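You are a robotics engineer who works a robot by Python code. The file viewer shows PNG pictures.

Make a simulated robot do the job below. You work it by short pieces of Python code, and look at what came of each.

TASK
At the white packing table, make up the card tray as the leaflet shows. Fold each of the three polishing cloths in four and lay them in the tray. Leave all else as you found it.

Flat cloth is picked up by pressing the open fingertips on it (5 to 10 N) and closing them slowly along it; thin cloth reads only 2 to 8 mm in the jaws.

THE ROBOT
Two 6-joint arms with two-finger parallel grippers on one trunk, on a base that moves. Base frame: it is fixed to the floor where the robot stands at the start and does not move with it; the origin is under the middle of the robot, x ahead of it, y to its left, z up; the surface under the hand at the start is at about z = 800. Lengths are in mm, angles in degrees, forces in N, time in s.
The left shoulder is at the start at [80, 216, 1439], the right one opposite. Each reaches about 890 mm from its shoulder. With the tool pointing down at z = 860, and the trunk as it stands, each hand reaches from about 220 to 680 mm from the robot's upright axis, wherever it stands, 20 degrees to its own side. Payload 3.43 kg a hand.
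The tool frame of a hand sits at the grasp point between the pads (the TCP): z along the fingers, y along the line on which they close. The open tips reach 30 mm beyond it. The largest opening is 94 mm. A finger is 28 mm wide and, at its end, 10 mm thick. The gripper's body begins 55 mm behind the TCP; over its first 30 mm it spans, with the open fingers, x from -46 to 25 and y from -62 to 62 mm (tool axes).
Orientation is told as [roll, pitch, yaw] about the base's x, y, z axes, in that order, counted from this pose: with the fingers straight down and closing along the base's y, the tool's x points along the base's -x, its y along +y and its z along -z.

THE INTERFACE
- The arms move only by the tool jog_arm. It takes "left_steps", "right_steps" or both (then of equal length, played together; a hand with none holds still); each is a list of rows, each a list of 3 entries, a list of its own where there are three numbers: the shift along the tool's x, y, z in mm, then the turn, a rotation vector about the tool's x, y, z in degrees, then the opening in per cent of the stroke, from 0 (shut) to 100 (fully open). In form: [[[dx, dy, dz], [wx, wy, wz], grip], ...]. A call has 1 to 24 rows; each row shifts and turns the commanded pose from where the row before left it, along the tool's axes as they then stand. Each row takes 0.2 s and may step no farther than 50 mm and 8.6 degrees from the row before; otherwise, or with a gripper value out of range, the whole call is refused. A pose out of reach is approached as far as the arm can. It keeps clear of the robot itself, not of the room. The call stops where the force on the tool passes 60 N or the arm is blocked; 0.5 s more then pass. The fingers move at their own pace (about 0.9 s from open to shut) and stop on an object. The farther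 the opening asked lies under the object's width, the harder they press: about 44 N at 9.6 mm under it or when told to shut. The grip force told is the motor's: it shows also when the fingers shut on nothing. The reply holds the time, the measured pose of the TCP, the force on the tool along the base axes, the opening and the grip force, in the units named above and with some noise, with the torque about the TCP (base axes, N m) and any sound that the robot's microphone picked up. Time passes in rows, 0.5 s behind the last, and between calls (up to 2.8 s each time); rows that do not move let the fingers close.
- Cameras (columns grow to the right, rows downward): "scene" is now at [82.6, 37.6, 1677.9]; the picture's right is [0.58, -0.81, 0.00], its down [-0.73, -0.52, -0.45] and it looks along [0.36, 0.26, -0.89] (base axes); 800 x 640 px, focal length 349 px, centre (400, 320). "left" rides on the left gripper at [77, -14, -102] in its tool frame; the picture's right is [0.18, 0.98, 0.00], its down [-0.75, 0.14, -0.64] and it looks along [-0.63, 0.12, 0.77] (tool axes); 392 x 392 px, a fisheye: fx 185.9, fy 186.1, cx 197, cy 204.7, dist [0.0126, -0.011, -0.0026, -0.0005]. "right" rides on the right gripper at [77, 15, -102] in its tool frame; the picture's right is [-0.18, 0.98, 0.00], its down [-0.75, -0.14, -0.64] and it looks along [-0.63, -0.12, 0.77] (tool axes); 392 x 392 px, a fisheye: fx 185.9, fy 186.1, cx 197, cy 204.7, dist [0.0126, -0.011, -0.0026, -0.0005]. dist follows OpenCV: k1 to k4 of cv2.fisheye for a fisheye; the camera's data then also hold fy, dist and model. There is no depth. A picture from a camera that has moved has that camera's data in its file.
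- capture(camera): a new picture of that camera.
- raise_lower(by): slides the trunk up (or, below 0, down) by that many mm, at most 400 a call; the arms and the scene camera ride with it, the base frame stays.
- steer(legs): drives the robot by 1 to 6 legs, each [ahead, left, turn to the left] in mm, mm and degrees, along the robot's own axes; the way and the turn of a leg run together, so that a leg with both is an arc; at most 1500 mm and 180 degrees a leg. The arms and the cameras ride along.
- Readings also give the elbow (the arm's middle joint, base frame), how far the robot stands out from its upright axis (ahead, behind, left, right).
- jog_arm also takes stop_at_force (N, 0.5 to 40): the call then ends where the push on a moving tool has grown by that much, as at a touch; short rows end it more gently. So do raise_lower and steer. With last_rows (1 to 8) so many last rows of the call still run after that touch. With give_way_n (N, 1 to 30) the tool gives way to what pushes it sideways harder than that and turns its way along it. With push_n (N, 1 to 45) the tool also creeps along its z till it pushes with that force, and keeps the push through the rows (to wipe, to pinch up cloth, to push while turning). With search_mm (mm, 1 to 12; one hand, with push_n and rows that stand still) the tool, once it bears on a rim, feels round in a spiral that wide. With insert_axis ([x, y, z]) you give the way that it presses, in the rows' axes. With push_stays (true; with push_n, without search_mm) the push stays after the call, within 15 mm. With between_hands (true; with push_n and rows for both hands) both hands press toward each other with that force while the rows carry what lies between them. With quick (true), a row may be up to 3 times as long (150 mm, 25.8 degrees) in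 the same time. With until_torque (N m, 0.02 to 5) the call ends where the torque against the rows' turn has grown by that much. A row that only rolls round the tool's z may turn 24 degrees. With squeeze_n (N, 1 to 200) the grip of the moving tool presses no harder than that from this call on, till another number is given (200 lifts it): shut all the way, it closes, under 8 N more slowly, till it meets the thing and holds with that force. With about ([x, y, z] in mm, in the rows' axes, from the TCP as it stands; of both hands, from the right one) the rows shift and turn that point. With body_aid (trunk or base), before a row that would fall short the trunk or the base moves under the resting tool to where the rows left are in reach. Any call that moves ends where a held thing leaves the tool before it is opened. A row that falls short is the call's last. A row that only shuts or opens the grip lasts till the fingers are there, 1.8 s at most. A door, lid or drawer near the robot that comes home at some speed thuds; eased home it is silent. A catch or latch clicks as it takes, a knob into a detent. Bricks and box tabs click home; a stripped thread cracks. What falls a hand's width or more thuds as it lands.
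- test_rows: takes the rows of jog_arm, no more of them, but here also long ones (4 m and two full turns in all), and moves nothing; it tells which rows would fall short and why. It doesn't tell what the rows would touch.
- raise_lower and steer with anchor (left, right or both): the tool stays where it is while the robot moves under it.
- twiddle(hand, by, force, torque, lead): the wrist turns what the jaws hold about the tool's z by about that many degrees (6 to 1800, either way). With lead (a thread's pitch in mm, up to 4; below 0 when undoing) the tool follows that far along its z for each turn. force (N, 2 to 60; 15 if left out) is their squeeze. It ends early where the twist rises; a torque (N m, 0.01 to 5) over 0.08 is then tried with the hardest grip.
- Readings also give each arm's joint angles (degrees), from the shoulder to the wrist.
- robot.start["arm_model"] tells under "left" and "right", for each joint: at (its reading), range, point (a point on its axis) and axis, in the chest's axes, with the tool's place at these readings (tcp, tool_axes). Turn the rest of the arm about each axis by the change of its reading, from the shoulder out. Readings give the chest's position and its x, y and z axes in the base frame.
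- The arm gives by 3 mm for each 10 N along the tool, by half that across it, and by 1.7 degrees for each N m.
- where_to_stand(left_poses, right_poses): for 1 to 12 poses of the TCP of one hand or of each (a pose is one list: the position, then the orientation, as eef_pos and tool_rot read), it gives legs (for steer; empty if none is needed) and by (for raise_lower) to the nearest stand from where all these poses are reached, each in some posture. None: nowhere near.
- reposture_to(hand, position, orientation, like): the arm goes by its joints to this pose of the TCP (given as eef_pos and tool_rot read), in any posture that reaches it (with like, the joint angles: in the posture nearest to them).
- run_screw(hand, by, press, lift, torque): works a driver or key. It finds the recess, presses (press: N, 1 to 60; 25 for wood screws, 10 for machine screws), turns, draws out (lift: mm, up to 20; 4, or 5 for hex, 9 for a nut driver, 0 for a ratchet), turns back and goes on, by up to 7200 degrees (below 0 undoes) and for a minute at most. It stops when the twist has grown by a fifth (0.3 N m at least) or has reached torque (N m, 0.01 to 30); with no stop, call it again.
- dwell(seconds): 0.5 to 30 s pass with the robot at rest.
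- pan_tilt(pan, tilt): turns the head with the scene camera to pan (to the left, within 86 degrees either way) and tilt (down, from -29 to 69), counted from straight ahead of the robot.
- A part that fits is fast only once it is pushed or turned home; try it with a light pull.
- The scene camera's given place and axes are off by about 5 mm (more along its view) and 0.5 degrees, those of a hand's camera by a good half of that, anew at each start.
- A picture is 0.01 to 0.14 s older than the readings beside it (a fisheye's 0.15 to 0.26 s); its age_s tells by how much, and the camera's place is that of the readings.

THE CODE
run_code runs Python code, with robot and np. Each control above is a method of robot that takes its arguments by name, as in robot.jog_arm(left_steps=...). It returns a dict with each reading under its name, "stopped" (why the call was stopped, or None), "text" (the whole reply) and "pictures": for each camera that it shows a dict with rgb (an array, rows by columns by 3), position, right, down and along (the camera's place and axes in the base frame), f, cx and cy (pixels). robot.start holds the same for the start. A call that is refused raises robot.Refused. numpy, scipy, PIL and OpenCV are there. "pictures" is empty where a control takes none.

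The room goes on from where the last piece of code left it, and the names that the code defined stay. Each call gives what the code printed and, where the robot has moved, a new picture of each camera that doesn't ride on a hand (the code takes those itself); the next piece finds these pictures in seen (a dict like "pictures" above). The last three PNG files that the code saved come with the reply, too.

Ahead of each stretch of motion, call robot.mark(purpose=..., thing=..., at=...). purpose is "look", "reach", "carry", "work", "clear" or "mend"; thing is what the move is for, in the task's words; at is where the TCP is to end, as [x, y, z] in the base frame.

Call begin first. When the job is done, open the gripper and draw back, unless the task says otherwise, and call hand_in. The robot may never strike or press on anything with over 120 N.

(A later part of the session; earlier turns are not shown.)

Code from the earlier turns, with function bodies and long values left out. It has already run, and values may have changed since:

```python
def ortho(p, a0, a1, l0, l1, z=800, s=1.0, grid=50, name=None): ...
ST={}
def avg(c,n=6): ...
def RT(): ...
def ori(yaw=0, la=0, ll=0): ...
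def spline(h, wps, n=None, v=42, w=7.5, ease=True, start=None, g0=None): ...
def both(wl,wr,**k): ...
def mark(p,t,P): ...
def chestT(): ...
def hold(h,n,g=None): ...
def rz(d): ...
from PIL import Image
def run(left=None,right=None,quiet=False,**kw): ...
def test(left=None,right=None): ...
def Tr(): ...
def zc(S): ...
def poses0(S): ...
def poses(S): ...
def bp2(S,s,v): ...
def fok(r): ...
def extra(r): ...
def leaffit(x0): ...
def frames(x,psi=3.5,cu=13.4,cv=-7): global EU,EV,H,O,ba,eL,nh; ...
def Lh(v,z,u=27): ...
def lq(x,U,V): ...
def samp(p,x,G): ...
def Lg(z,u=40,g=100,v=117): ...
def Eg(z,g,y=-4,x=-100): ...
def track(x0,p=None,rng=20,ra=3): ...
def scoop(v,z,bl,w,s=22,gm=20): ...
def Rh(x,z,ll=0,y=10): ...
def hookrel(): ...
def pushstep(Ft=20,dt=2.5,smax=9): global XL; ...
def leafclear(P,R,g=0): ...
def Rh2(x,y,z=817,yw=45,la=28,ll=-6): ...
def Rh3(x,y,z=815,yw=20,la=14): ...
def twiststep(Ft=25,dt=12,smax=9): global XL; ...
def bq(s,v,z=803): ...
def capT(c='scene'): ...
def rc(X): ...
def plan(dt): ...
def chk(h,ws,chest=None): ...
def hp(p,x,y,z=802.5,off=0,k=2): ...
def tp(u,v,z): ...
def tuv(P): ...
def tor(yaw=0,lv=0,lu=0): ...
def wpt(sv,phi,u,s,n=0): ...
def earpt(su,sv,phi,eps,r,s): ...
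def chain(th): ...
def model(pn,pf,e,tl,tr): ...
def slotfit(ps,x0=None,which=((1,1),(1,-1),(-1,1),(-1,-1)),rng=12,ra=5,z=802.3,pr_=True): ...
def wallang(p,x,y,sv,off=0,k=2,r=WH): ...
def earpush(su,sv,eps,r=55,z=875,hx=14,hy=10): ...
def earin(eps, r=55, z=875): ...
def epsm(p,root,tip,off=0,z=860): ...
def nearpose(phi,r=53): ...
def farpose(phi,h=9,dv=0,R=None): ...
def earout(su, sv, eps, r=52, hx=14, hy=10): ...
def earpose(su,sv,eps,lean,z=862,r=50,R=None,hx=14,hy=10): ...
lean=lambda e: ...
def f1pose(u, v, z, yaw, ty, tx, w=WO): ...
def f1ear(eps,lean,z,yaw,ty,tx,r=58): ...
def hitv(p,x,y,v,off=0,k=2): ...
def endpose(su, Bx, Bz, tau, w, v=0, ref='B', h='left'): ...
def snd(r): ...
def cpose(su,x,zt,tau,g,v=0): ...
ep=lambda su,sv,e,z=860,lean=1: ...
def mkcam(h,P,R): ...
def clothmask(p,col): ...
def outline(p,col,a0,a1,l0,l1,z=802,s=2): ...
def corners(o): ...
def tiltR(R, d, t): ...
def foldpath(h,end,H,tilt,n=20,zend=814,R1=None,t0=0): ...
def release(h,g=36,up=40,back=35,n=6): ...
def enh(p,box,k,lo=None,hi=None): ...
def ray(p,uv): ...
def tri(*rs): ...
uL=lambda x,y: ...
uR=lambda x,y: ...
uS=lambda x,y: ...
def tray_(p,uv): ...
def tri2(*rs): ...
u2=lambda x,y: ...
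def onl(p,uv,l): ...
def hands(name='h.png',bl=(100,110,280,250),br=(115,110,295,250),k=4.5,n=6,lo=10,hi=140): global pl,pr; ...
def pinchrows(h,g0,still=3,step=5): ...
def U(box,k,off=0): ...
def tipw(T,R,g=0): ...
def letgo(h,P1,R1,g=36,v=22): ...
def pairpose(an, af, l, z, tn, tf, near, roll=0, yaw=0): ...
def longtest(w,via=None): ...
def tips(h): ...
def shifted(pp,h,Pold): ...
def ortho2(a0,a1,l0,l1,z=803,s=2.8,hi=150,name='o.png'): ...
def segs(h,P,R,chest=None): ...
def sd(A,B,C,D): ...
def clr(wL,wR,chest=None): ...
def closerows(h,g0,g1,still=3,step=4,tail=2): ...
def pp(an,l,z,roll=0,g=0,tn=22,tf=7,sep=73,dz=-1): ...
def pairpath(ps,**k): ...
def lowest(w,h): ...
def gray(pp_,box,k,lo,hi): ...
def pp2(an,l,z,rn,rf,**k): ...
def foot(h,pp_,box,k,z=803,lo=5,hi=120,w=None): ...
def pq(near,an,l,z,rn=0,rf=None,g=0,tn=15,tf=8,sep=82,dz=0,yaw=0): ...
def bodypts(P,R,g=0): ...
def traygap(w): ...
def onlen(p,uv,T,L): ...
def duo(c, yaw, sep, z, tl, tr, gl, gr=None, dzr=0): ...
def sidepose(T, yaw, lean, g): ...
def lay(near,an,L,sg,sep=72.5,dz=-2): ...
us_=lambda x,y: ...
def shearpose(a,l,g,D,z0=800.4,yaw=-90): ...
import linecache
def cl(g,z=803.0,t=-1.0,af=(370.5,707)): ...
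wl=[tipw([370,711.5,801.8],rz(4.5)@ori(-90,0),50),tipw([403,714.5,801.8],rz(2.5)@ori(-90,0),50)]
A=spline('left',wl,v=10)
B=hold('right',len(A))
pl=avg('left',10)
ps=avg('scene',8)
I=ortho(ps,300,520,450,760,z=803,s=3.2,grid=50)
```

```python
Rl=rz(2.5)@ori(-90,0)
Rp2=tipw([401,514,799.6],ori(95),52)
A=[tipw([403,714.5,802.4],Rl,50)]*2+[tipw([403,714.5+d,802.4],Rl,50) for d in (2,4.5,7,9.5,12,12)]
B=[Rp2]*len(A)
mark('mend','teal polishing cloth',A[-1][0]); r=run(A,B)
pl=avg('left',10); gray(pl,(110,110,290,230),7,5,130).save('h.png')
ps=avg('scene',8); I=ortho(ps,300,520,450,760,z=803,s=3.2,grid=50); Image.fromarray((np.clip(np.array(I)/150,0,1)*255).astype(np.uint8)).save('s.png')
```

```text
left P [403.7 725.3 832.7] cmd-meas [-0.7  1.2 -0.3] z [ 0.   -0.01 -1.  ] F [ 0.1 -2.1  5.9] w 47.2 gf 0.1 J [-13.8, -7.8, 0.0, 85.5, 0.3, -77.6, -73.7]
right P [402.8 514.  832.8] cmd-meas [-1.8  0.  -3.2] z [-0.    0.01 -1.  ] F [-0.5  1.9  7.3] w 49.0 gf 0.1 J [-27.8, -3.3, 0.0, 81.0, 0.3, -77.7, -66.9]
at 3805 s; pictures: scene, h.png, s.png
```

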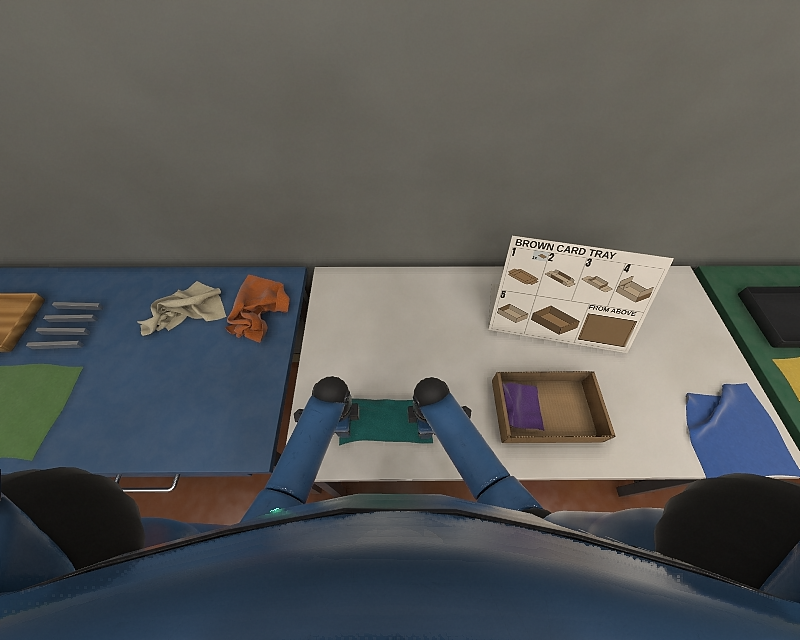

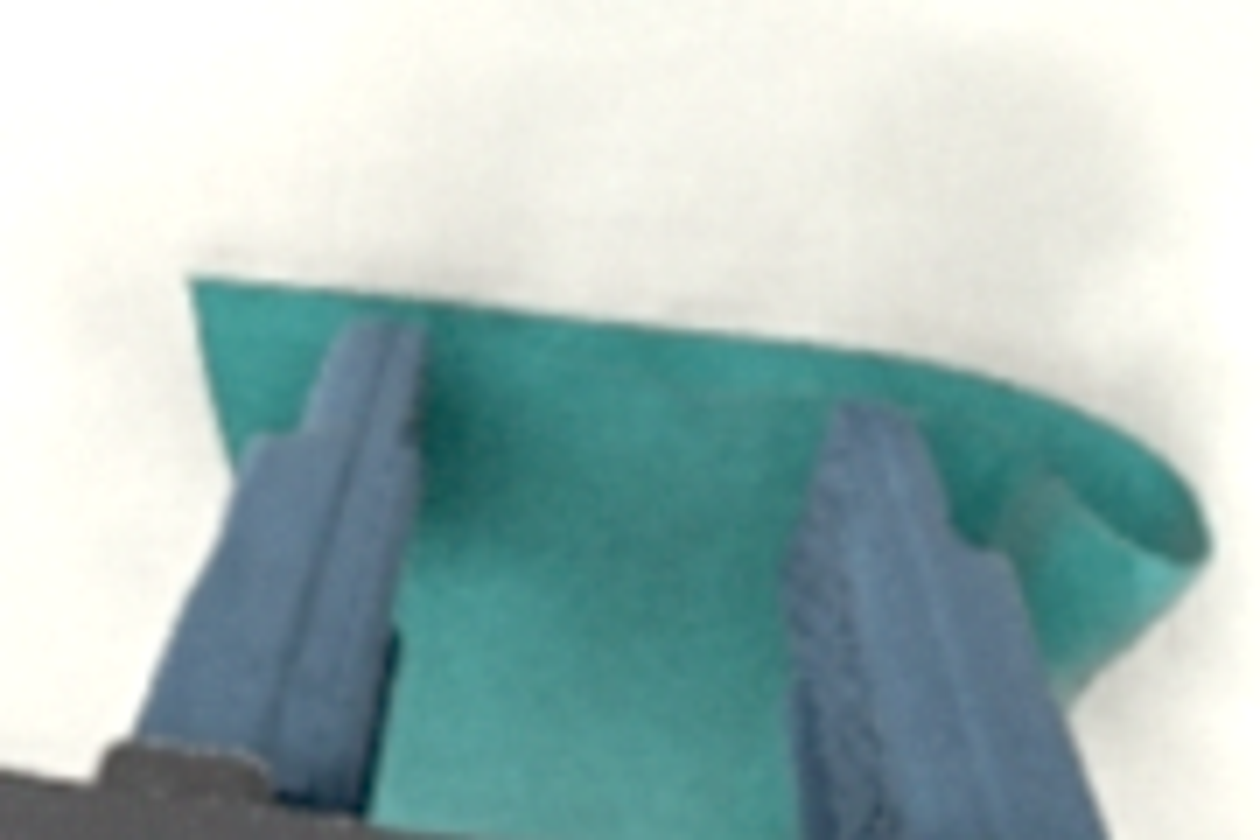

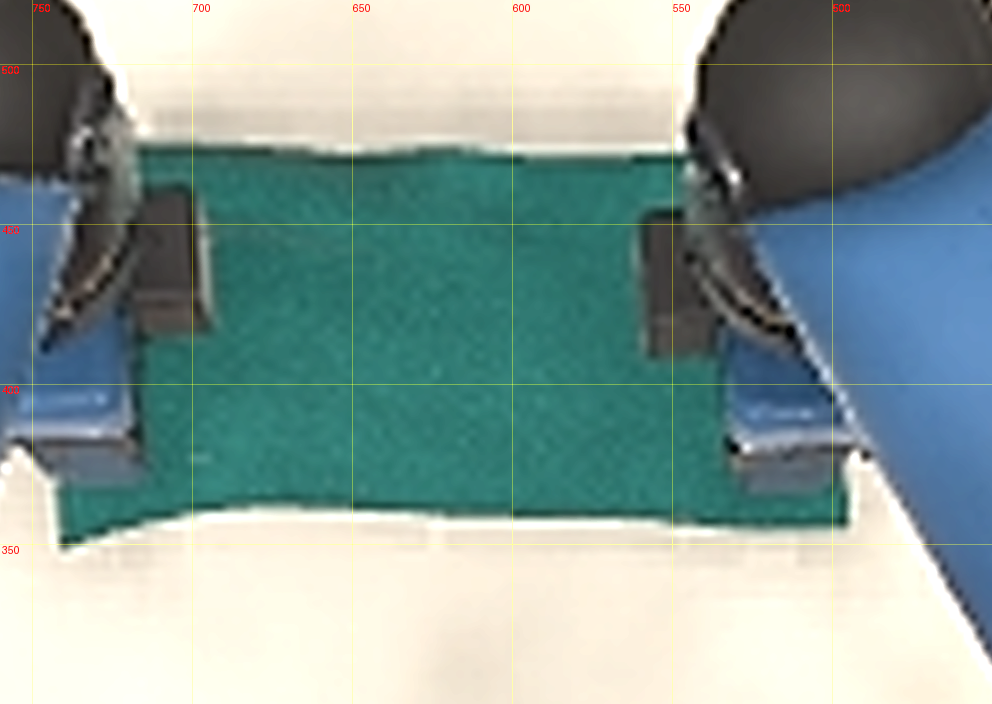

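```python
wl=[tipw([403.5,724,808],Rl,50),tipw([408,712,862],ori(-92,0),60)]
wr=[tipw([402,514,808],ori(95),52),tipw([408,520,862],ori(92),60)]
A,B=both(wl,wr,v=18)
mark('clear','teal polishing cloth',A[-1][0]); r=run(A,B)
pl=avg('left',12); pr=avg('right',12)
A=ortho(pl,330,500,610,770,z=803,s=5,grid=25); B=ortho(pr,330,500,470,630,z=803,s=5,grid=25)
I=Image.new('RGB',(A.width+B.width,A.height)); I.paste(A,(0,0)); I.paste(B,(A.width,0)); Image.fromarray((np.clip(np.array(I)/110,0,1)*255).astype(np.uint8)).save('o.png')
ps=avg('scene',10); I=ortho(ps,320,520,450,760,z=803,s=3.2,grid=50); Image.fromarray((np.clip(np.array(I)/120,0,1)*255).astype(np.uint8)).save('s.png')
A=gray(pl,(130,100,290,220),5.3,5,110); B=gray(pr,(115,100,275,220),5.3,5,110)
I=Image.new('RGB',(A.width*2,A.height)); I.paste(A,(0,0)); I.paste(B,(A.width,0)); I.save('h.png')
```

```text
left P [409.3 712.4 890.5] cmd-meas [-1.3 -0.4  1.5] z [-0.  0. -1.] F [1.2 1.3 0.1] w 56.3 gf 0.0 J [-16.3, -8.6, 0.0, 96.9, -0.1, -88.5, -75.6]
right P [409.4 519.  892.4] cmd-meas [-1.4  1.  -0.4] z [-0.  0. -1.] F [ 0.4 -1.  -0.6] w 57.0 gf 0.0 J [-28.2, -4.4, 0.0, 93.2, 0.1, -88.8, -64.1]
at 3806 s; pictures: scene, o.png, s.png, h.png
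```

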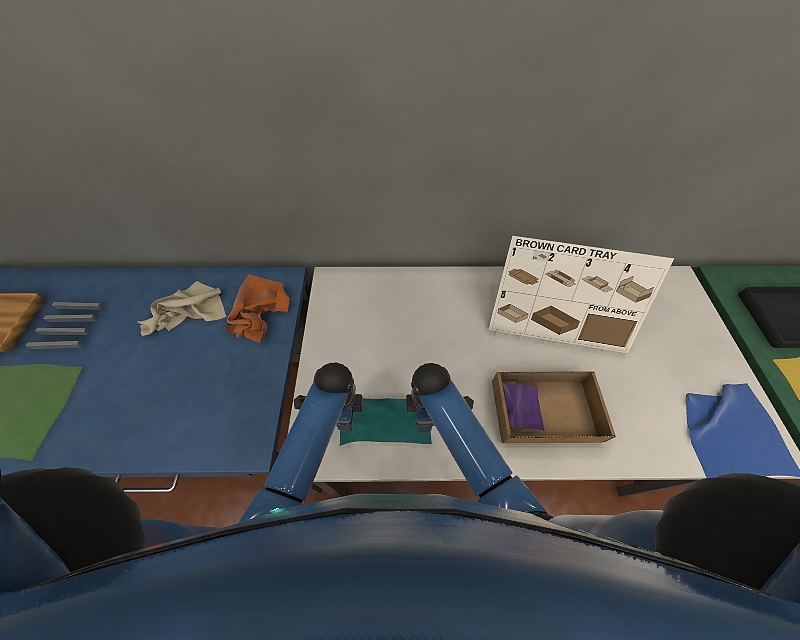

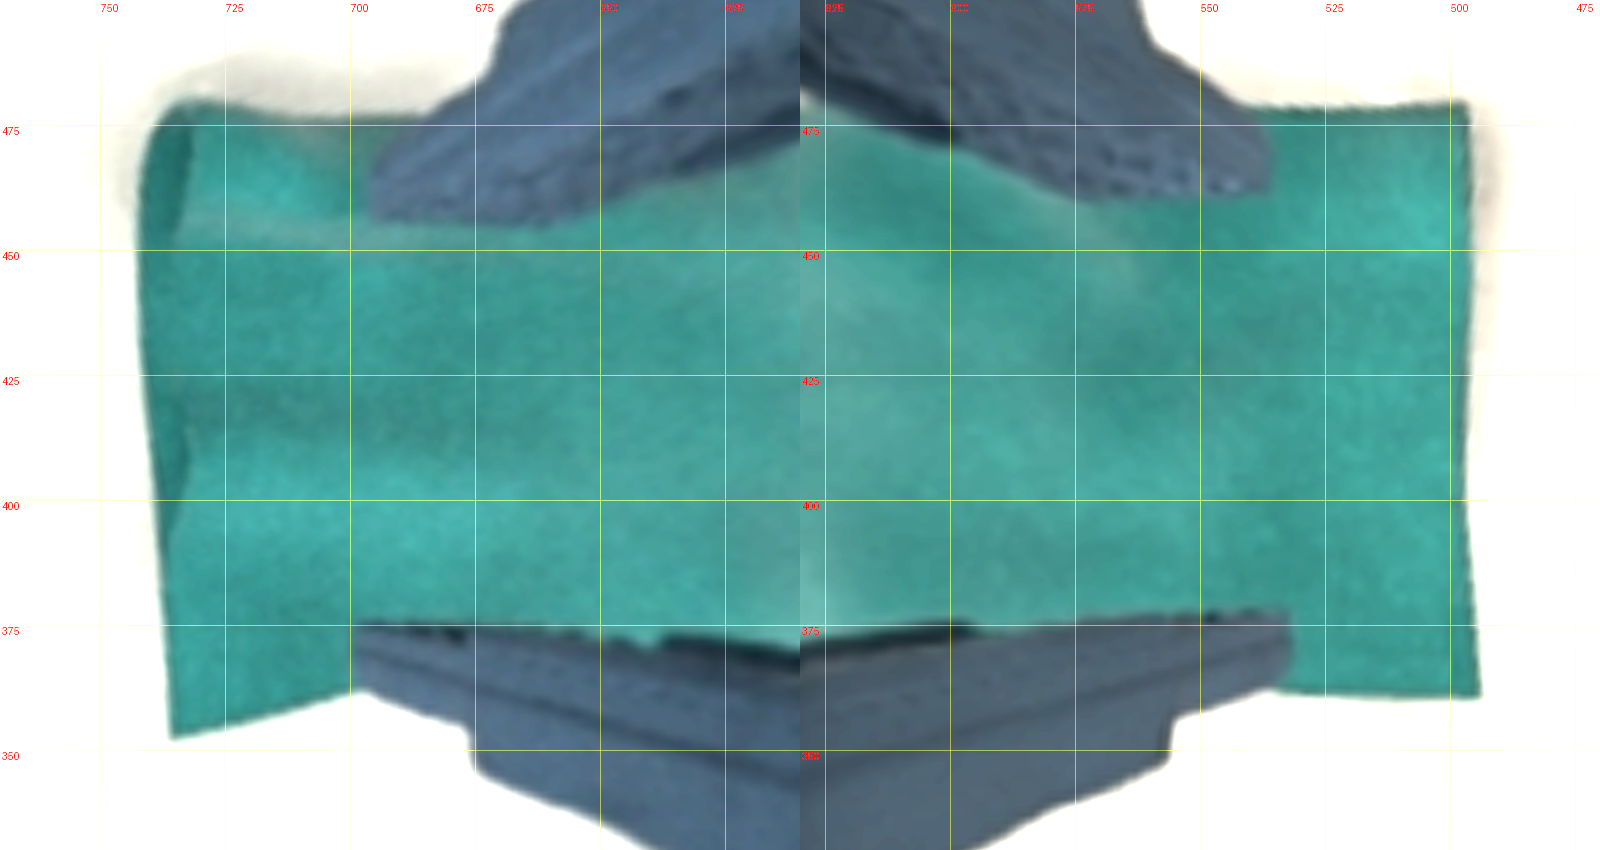

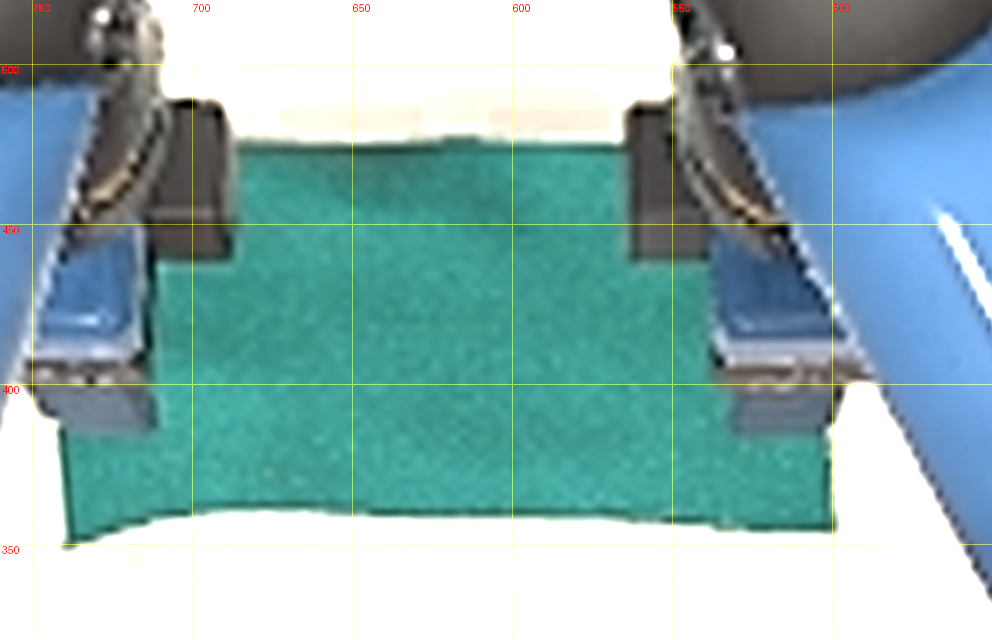

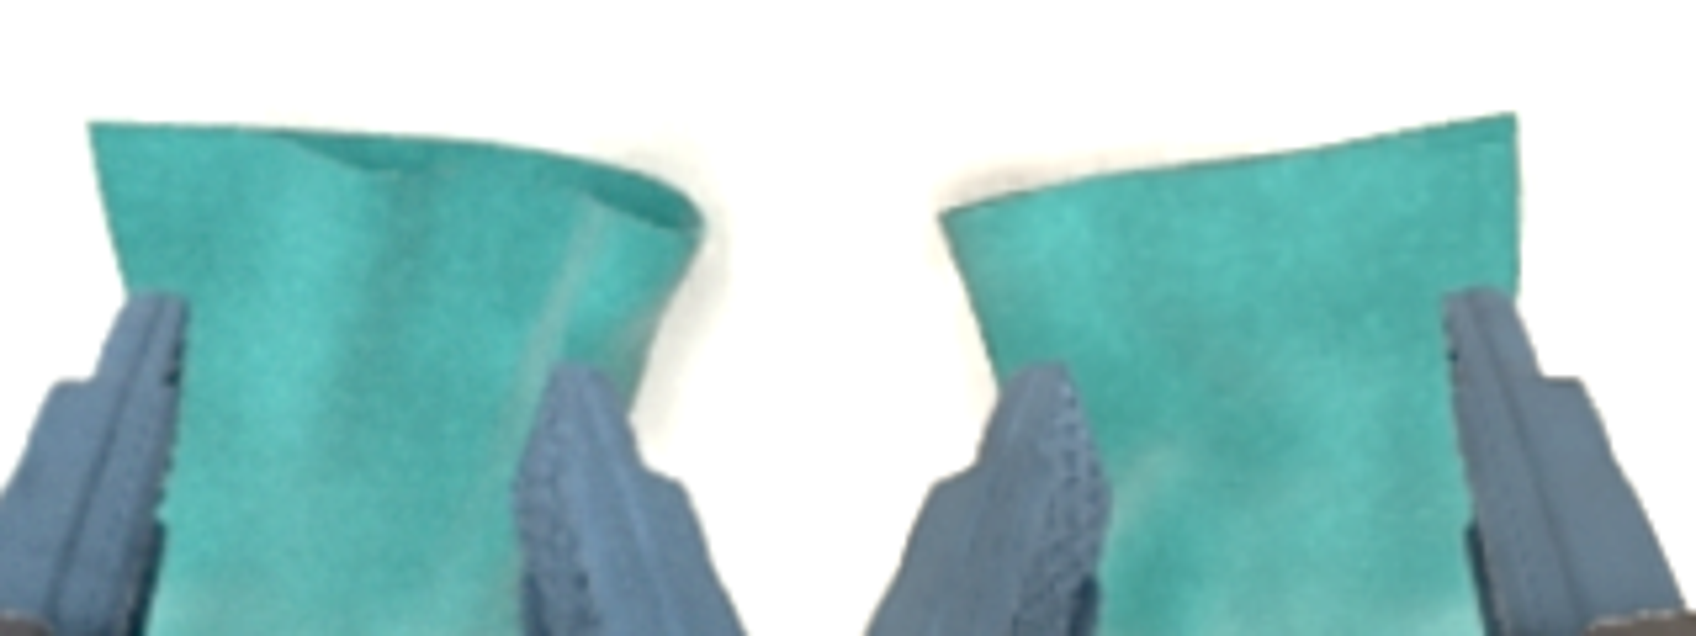

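```python
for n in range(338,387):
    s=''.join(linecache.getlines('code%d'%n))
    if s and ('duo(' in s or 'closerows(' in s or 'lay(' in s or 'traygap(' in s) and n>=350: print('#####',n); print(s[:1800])
ps=avg('scene',30); 
X=np.array(ortho(ps,340,500,480,760,z=803,s=4,grid=0)).astype(float)[...,1]
m=np.median(X[200:500,300:800]); Image.fromarray((np.clip((X-m+10)/20,0,1)*255).astype(np.uint8)).save('s.png')
```

```text
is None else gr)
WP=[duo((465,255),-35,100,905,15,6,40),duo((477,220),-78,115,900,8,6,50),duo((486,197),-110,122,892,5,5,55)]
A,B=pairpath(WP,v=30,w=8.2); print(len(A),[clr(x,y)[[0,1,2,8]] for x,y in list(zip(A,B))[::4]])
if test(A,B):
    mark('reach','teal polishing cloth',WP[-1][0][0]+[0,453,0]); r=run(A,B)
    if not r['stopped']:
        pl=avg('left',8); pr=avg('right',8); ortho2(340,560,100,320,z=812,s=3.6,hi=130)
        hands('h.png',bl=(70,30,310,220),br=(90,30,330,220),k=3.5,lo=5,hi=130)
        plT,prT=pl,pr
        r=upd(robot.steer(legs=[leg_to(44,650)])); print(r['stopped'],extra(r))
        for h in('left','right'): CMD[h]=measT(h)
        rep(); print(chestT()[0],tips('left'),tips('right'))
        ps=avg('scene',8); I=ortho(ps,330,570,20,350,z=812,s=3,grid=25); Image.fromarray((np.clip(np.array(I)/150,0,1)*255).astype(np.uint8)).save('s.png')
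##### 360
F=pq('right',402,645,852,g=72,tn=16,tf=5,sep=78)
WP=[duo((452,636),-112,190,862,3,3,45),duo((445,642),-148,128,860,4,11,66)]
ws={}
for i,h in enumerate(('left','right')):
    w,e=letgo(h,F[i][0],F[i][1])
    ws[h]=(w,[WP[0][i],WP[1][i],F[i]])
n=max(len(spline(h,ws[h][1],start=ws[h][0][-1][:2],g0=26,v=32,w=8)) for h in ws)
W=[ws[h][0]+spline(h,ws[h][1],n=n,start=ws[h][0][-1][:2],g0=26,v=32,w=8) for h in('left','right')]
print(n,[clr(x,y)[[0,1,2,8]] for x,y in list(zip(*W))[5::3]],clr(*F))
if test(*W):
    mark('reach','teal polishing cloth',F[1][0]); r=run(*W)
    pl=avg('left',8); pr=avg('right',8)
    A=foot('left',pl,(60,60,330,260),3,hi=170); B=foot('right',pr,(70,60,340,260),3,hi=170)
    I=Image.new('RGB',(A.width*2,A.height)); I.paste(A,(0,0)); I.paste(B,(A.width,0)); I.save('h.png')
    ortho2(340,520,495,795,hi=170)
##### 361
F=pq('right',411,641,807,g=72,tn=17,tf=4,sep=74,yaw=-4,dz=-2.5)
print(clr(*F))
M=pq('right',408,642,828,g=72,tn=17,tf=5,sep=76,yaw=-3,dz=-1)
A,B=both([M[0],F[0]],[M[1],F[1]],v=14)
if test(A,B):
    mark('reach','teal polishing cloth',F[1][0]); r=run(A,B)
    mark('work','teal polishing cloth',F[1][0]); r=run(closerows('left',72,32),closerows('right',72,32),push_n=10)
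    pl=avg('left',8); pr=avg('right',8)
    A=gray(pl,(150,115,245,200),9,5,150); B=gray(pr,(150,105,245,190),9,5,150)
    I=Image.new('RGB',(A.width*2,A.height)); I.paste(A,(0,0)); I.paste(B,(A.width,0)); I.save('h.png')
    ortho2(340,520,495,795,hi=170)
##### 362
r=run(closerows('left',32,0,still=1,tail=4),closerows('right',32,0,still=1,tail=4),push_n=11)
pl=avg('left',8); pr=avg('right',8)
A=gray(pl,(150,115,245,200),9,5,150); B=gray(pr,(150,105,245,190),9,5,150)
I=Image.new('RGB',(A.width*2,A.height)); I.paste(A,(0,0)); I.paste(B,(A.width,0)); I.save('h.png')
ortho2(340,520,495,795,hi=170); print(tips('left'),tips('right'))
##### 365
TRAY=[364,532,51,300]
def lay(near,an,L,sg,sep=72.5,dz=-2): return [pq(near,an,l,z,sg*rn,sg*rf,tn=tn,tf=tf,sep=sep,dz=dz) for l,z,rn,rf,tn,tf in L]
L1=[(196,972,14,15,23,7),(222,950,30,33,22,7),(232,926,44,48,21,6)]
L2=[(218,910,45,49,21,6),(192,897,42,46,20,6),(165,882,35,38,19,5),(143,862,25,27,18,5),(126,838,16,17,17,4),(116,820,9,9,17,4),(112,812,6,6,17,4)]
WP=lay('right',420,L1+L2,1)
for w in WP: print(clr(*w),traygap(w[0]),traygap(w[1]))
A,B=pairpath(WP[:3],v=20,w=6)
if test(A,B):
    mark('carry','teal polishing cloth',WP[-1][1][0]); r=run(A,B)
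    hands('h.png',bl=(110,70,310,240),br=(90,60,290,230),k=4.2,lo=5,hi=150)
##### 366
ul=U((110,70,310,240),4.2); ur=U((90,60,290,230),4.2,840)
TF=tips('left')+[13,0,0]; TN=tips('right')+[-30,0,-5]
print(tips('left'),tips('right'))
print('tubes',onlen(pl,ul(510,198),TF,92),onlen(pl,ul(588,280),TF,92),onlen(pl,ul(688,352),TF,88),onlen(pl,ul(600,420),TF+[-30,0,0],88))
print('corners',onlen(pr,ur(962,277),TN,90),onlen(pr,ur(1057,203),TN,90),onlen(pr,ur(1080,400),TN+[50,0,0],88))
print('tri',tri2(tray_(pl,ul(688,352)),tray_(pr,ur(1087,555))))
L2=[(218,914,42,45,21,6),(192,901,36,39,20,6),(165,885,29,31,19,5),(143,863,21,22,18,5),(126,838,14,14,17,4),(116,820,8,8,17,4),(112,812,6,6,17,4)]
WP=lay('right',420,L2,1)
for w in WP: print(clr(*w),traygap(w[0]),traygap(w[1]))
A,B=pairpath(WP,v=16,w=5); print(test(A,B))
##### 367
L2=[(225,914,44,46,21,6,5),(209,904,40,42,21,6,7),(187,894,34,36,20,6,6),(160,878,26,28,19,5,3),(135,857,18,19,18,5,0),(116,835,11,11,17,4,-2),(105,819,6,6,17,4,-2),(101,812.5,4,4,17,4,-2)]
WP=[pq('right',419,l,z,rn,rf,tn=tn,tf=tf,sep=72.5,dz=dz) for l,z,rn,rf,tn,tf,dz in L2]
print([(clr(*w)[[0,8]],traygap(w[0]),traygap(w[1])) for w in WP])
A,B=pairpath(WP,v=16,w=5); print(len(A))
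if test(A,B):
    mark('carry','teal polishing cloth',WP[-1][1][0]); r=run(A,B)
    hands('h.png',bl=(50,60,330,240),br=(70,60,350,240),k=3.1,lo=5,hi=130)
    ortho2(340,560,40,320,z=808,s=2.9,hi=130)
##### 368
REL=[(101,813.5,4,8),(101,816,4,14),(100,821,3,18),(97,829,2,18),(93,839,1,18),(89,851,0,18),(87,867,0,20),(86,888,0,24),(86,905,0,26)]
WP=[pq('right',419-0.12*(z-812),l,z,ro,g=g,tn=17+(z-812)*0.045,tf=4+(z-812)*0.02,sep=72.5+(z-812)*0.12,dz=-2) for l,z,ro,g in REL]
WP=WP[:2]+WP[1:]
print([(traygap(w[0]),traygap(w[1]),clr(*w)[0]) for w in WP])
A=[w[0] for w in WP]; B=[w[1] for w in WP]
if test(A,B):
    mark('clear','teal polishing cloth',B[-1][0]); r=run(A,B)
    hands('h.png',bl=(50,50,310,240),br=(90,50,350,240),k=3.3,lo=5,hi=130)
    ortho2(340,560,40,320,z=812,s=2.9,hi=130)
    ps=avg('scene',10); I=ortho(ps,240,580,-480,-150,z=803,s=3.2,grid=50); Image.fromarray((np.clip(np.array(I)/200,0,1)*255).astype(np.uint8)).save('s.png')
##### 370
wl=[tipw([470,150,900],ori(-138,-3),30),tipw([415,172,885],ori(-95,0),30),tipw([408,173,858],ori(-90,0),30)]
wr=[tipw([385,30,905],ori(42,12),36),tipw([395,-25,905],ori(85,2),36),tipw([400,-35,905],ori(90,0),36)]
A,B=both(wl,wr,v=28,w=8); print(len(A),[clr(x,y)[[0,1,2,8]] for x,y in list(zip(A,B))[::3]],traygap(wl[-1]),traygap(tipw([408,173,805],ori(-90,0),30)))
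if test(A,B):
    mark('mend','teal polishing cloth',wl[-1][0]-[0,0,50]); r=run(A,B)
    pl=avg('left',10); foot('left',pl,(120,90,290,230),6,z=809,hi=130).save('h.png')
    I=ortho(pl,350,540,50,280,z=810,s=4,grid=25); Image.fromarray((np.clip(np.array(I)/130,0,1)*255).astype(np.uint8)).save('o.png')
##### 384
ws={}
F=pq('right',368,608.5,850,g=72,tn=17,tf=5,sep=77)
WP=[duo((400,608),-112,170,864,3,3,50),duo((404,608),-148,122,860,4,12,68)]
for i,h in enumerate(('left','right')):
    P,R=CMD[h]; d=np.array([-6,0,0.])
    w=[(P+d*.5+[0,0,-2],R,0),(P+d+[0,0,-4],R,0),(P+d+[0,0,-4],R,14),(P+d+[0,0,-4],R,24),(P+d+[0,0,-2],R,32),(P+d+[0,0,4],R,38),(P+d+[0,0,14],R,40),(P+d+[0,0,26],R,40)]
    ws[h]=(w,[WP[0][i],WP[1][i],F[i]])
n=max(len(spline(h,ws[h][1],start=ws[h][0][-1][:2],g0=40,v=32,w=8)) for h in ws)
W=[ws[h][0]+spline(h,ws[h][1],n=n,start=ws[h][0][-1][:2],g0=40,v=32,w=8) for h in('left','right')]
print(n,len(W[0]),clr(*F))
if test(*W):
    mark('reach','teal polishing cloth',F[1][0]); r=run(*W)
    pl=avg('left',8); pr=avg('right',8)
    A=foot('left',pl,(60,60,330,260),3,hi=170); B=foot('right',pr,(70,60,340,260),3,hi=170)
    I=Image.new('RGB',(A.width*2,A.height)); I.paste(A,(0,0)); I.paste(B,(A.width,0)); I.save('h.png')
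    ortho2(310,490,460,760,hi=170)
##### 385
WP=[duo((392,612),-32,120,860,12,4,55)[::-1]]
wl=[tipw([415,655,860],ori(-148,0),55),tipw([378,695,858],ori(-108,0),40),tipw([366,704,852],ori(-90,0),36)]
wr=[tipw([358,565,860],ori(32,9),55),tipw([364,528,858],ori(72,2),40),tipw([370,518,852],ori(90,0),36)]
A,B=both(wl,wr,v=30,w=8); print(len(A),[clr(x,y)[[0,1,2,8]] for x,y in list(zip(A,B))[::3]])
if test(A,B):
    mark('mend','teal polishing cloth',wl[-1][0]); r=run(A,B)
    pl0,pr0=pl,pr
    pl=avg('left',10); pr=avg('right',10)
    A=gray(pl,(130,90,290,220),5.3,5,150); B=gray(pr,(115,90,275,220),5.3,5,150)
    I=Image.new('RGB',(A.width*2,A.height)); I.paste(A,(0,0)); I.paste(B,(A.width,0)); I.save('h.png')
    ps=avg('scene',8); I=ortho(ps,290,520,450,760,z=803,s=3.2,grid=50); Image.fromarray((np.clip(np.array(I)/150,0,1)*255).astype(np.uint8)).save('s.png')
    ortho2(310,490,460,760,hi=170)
at 3806 s; pictures: s.png
```

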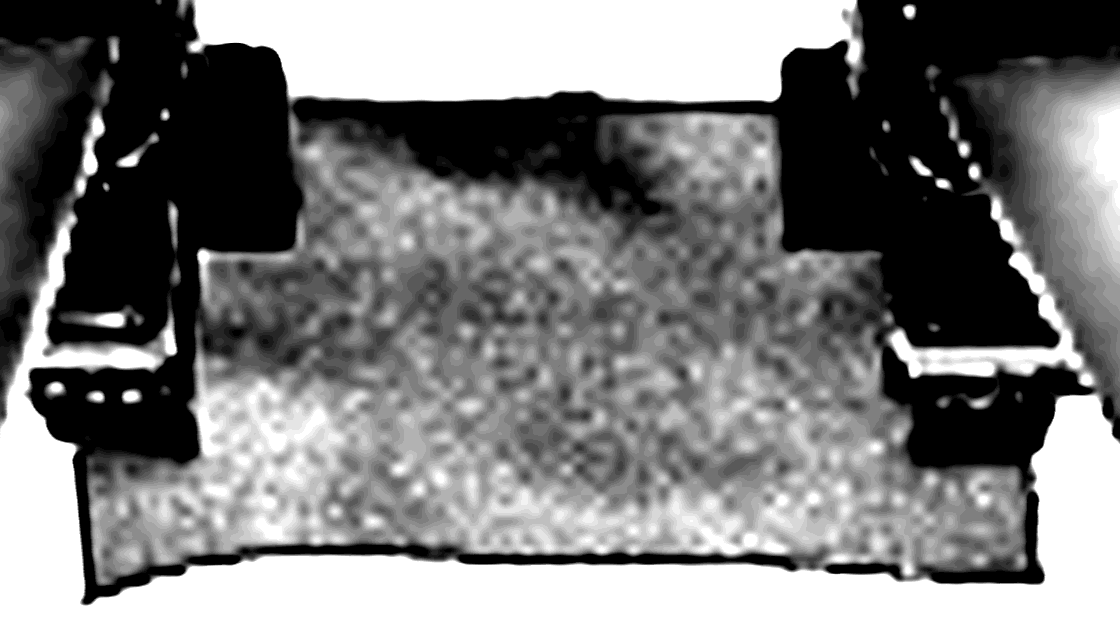

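```python
F=pq('right',390,617.5,846,g=72,tn=17,tf=5,sep=76)
WP=[duo((420,617),-112,172,866,3,3,64),duo((426,617),-148,120,860,4,12,70),F]
A,B=pairpath(WP,v=32,w=8); print(len(A),[clr(x,y)[[0,1,2,8]] for x,y in list(zip(A,B))[::3]],clr(*F))
if test(A,B):
    mark('reach','teal polishing cloth',F[1][0]); r=run(A,B)
    pl=avg('left',10); pr=avg('right',10)
    A=foot('left',pl,(60,60,330,260),3,hi=130); B=foot('right',pr,(70,60,340,260),3,hi=130)
    I=Image.new('RGB',(A.width*2,A.height)); I.paste(A,(0,0)); I.paste(B,(A.width,0)); I.save('h.png')
    ortho2(330,510,470,770,hi=130)
```

```text
13 [array([192., 192., 192.,   0.]), array([192., 195., 192.,   0.]), array([163., 187., 162.,   0.]), array([121., 176., 121.,   0.]), array([ 84., 164.,  84.,   0.])] [  84.  164.   84.  -88.  -74. -154.   55.   88.    0.]
left P [471.5 620.  874.8] cmd-meas [-2.8 -2.5  1.1] z [-0.09  0.   -1.  ] F [0.9 1.9 0.5] w 66.1 gf 0.1 J [-25.6, 9.4, 0.0, 73.8, 2.1, -87.6, -152.8]
right P [383.3 617.2 875.4] cmd-meas [-2.   0.3 -0.7] z [ 0.29  0.   -0.96] F [ 0.5 -2.   0.2] w 65.8 gf 0.1 J [-51.5, -4.2, 0.0, 88.3, -13.6, -73.6, 53.9]
at 3809 s; pictures: scene, h.png, o.png
```

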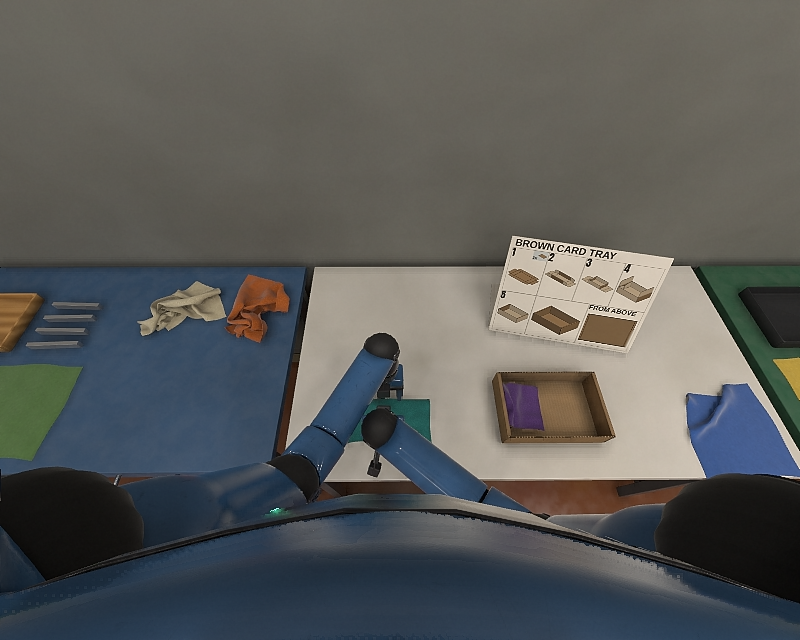

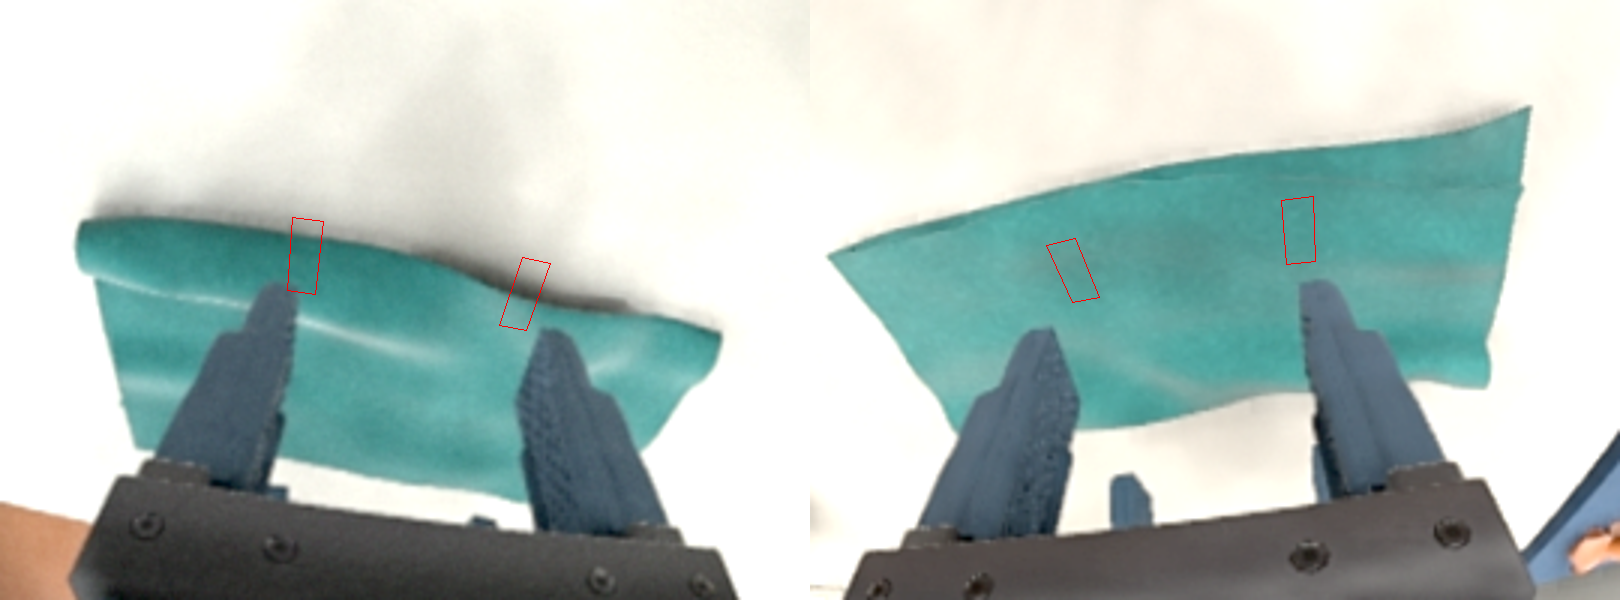

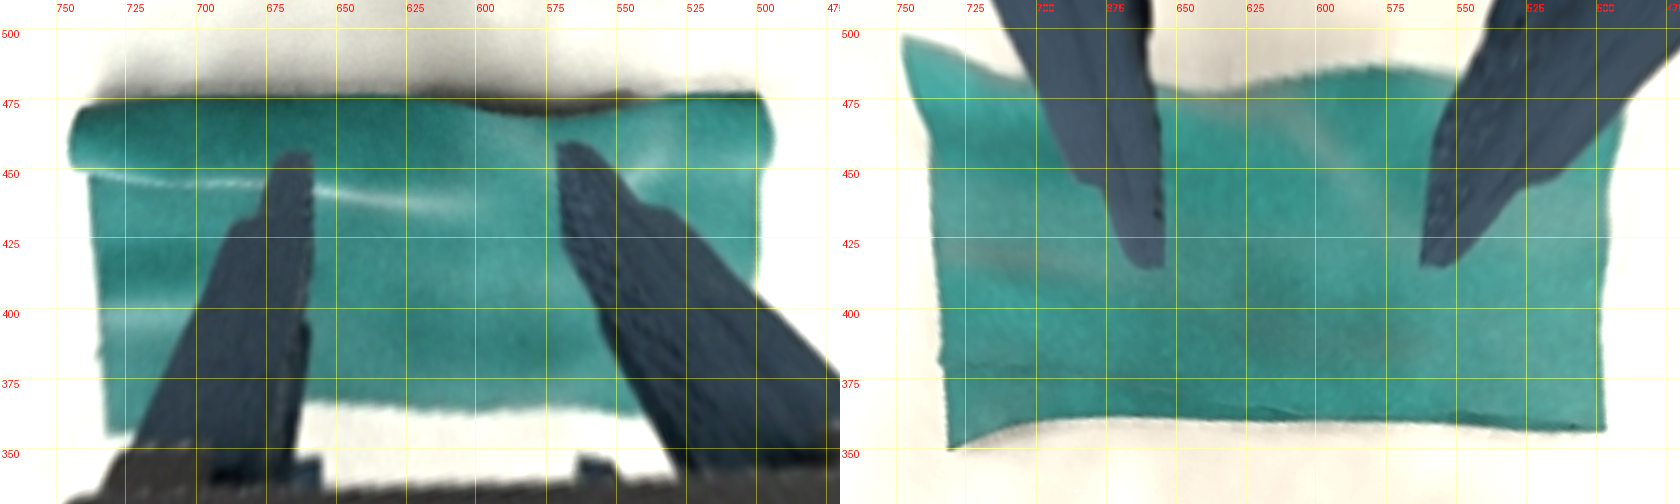

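```python
C0=chestT()[0]; print(C0)
for tn,tf,sep in((17,4,76),(19,4,76),(20,5,76),(22,5,76)):
    w=pq('right',388,617,807,g=72,tn=tn,tf=tf,sep=sep,dz=-2.5)
    print(tn,tf,sep,clr(*w),clr(*w,chest=C0+[0,35,0]))
for an,l,z,tn,tf in((395,610,850,20,5),(405,595,920,22,6),(412,580,984,23,7)):
    print(clr(*pq('right',an,l,z,tn=tn,tf=tf,sep=75,dz=-2)))
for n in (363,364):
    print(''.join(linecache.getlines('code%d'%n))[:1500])
```

```text
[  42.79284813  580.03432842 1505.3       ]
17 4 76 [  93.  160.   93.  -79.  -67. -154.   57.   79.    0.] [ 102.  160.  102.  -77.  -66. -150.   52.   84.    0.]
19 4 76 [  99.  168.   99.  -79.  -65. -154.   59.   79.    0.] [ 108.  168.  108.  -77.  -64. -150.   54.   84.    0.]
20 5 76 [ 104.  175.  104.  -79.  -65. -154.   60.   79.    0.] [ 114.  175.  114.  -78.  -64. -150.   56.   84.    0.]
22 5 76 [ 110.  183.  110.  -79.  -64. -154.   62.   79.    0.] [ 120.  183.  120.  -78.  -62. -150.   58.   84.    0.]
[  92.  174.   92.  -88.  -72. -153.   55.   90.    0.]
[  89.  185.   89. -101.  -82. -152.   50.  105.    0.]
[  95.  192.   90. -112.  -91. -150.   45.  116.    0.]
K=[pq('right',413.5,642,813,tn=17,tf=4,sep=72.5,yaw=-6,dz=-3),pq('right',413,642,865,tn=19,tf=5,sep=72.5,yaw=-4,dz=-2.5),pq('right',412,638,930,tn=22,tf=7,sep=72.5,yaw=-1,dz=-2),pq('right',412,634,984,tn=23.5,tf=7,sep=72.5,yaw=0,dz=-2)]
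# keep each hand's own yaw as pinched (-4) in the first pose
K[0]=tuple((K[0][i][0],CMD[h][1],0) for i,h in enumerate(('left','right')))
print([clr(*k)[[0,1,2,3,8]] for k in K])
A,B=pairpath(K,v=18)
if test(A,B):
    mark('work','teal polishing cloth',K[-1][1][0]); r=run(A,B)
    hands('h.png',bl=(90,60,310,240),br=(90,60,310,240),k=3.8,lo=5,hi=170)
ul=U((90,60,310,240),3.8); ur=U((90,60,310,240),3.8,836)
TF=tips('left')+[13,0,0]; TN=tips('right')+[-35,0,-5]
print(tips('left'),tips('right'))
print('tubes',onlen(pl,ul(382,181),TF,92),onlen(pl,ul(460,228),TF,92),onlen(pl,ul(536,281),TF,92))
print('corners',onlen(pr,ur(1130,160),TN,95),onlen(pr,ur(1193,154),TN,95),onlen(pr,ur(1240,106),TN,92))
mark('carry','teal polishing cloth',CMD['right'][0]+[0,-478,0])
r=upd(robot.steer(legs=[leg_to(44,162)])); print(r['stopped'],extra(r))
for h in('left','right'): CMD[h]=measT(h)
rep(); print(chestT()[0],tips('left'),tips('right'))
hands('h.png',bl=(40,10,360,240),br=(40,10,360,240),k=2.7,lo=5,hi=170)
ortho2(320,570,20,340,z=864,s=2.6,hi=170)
at 3809 s; pictures: none, as the robot has not moved
```

```python
F=pq('right',388.5,616.5,807,g=72,tn=18,tf=4,sep=75,dz=-2.5)
M=pq('right',389,617,828,g=72,tn=18.5,tf=5,sep=76,dz=-1)
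A,B=both([M[0],F[0]],[M[1],F[1]],v=14)
if test(A,B):
    mark('reach','teal polishing cloth',F[1][0]); r=run(A,B)
    mark('work','teal polishing cloth',F[1][0]); r=run(closerows('left',72,32),closerows('right',72,32),push_n=10)
    pl=avg('left',8); pr=avg('right',8)
    A=gray(pl,(150,115,245,200),9,5,150); B=gray(pr,(150,105,245,190),9,5,150)
    I=Image.new('RGB',(A.width*2,A.height)); I.paste(A,(0,0)); I.paste(B,(A.width,0)); I.save('h.png')
    ortho2(330,510,470,770,hi=130)
```

```text
left P [468.7 618.5 833.2] cmd-meas [-3.1 -2.   1.2] z [-0.08  0.   -1.  ] F [2.2 1.3 2.2] w 66.1 gf 0.1 J [-26.1, 11.0, 0.0, 63.7, 1.9, -78.6, -152.4]
right P [380.7 615.9 835.8] cmd-meas [-1.4  0.6 -0.3] z [ 0.31  0.01 -0.95] F [-1.6 -1.  -0.1] w 65.8 gf 0.0 J [-52.1, -3.1, 0.0, 79.5, -15.3, -65.8, 56.9]
left P [468.2 617.8 831.9] cmd-meas [-0.3 -0.2 -3.1] z [-0.07 -0.   -1.  ] F [ 1.2  1.2 10.2] w 30.1 gf 0.3 J [-26.3, 11.0, 0.0, 63.5, 1.7, -77.9, -152.4]
right P [382.6 617.2 835.1] cmd-meas [ 0.6  0.3 -2.8] z [ 0.31  0.   -0.95] F [-0.9 -1.7  9.5] w 30.1 gf 1.1 J [-51.8, -2.5, 0.0, 78.7, -15.1, -65.6, 57.0]
at 3835 s; pictures: scene, h.png, o.png
```

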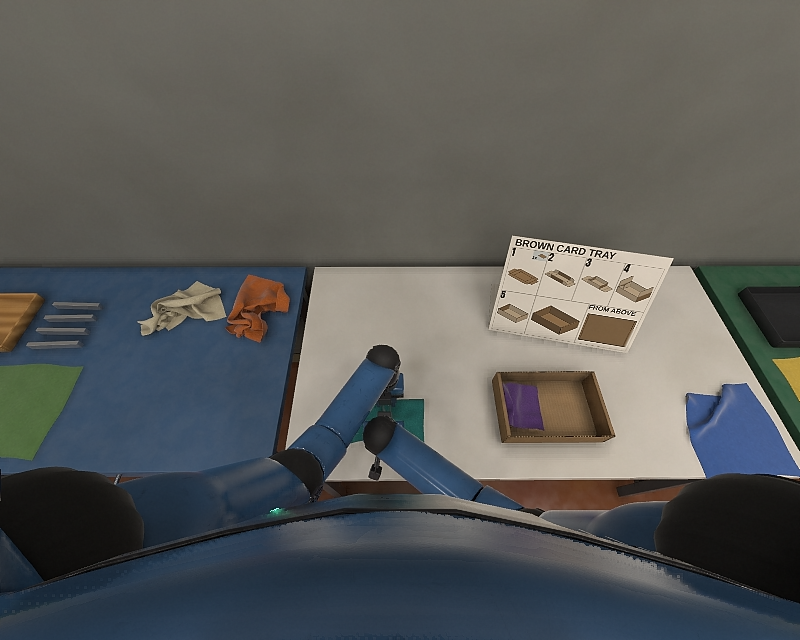

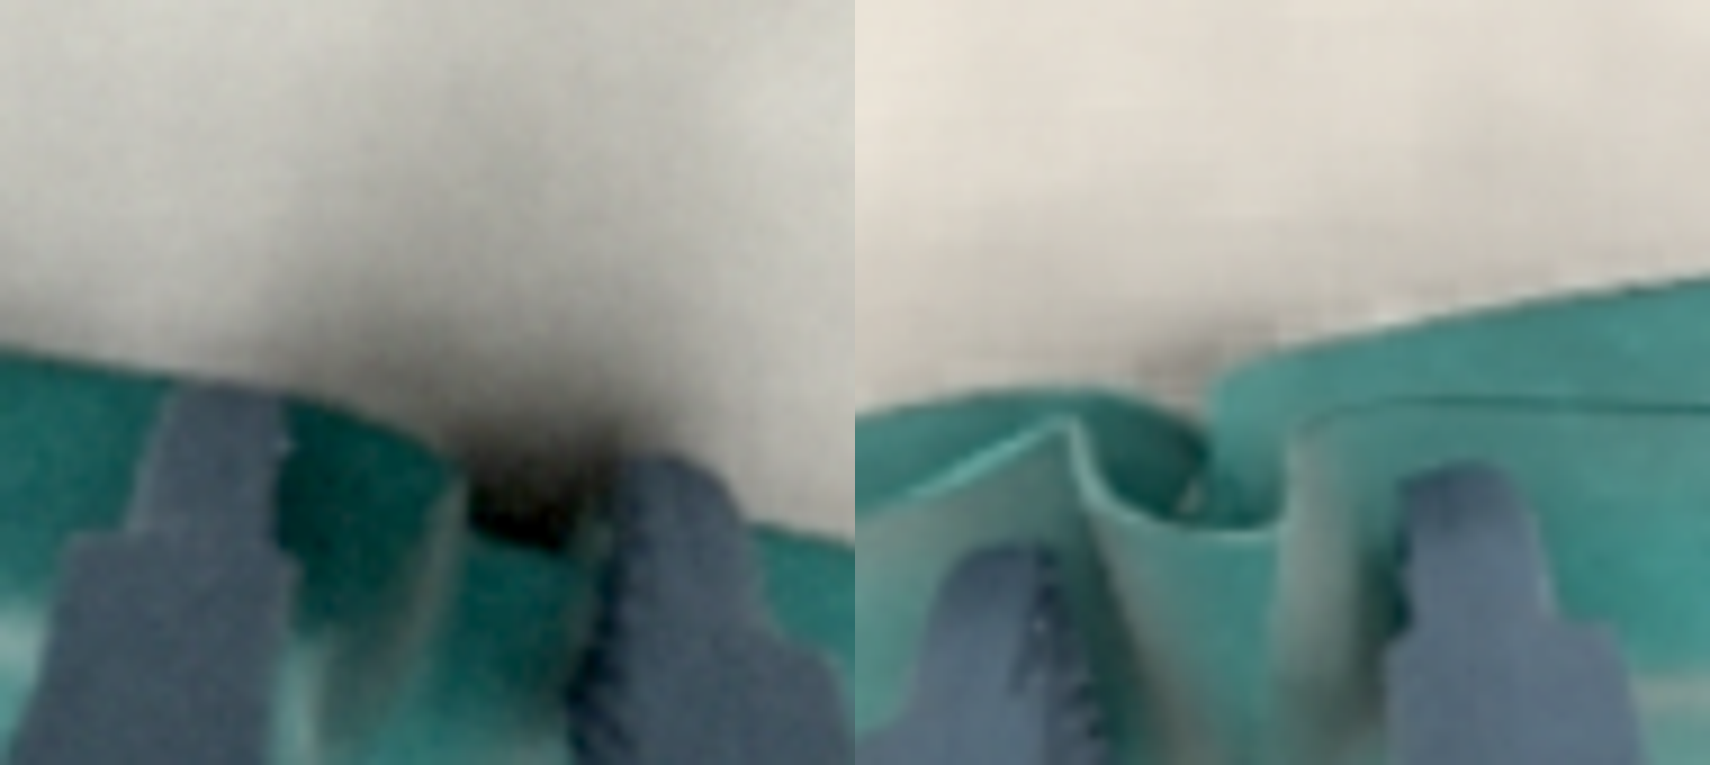

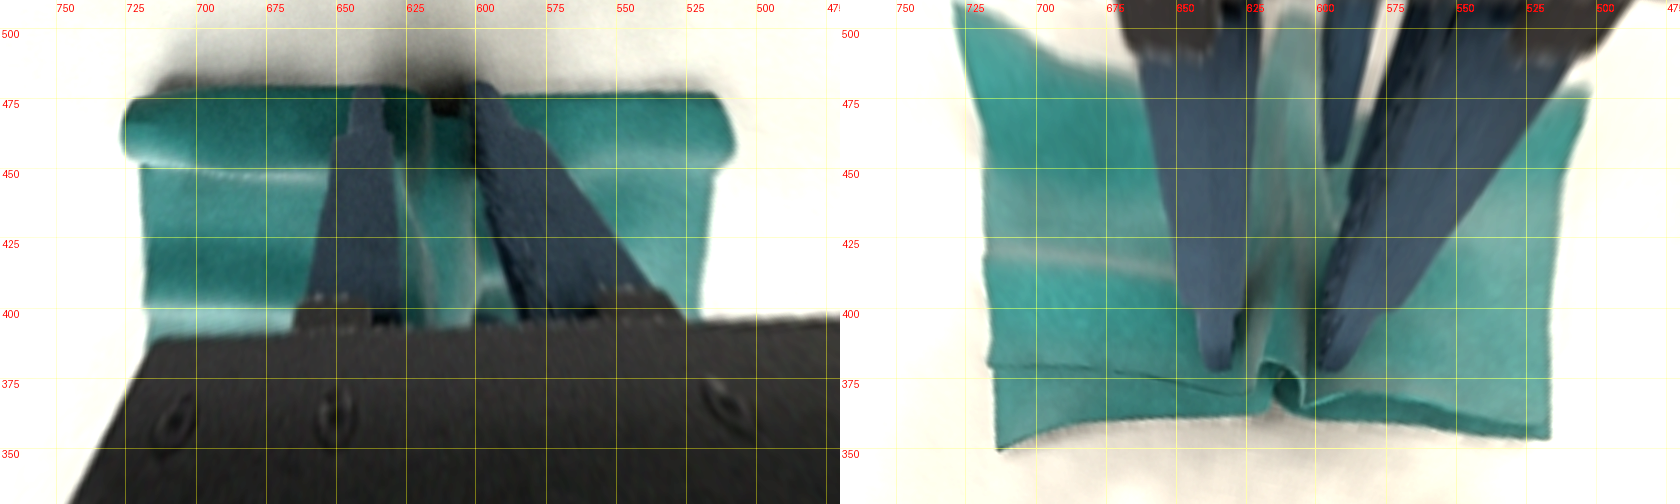

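```python
r=run(closerows('left',32,0,still=1,tail=4),closerows('right',32,0,still=1,tail=4),push_n=11)
pl=avg('left',8); pr=avg('right',8)
A=gray(pl,(150,115,245,200),9,5,150); B=gray(pr,(150,105,245,190),9,5,150)
I=Image.new('RGB',(A.width*2,A.height)); I.paste(A,(0,0)); I.paste(B,(A.width,0)); I.save('h.png')
ortho2(330,510,470,770,hi=130); print(tips('left'),tips('right'))
```

```text
left P [467.8 617.9 832. ] cmd-meas [-0.2 -0.1 -2.8] z [-0.06 -0.   -1.  ] F [0.4 0.9 9.5] w 3.5 gf 43.5 J [-26.2, 11.0, 0.0, 63.5, 1.9, -77.8, -152.6]
right P [383.4 618.  835.1] cmd-meas [ 0.6  0.2 -3.4] z [ 0.31  0.01 -0.95] F [-0.3 -1.4 11.9] w 5.2 gf 43.6 J [-51.7, -2.3, 0.0, 78.4, -15.1, -65.4, 56.7]
[465.68565526 617.68446487 799.21404105] [393.14216902 618.36003911 803.13763094]
at 3840 s; pictures: scene, h.png, o.png
```

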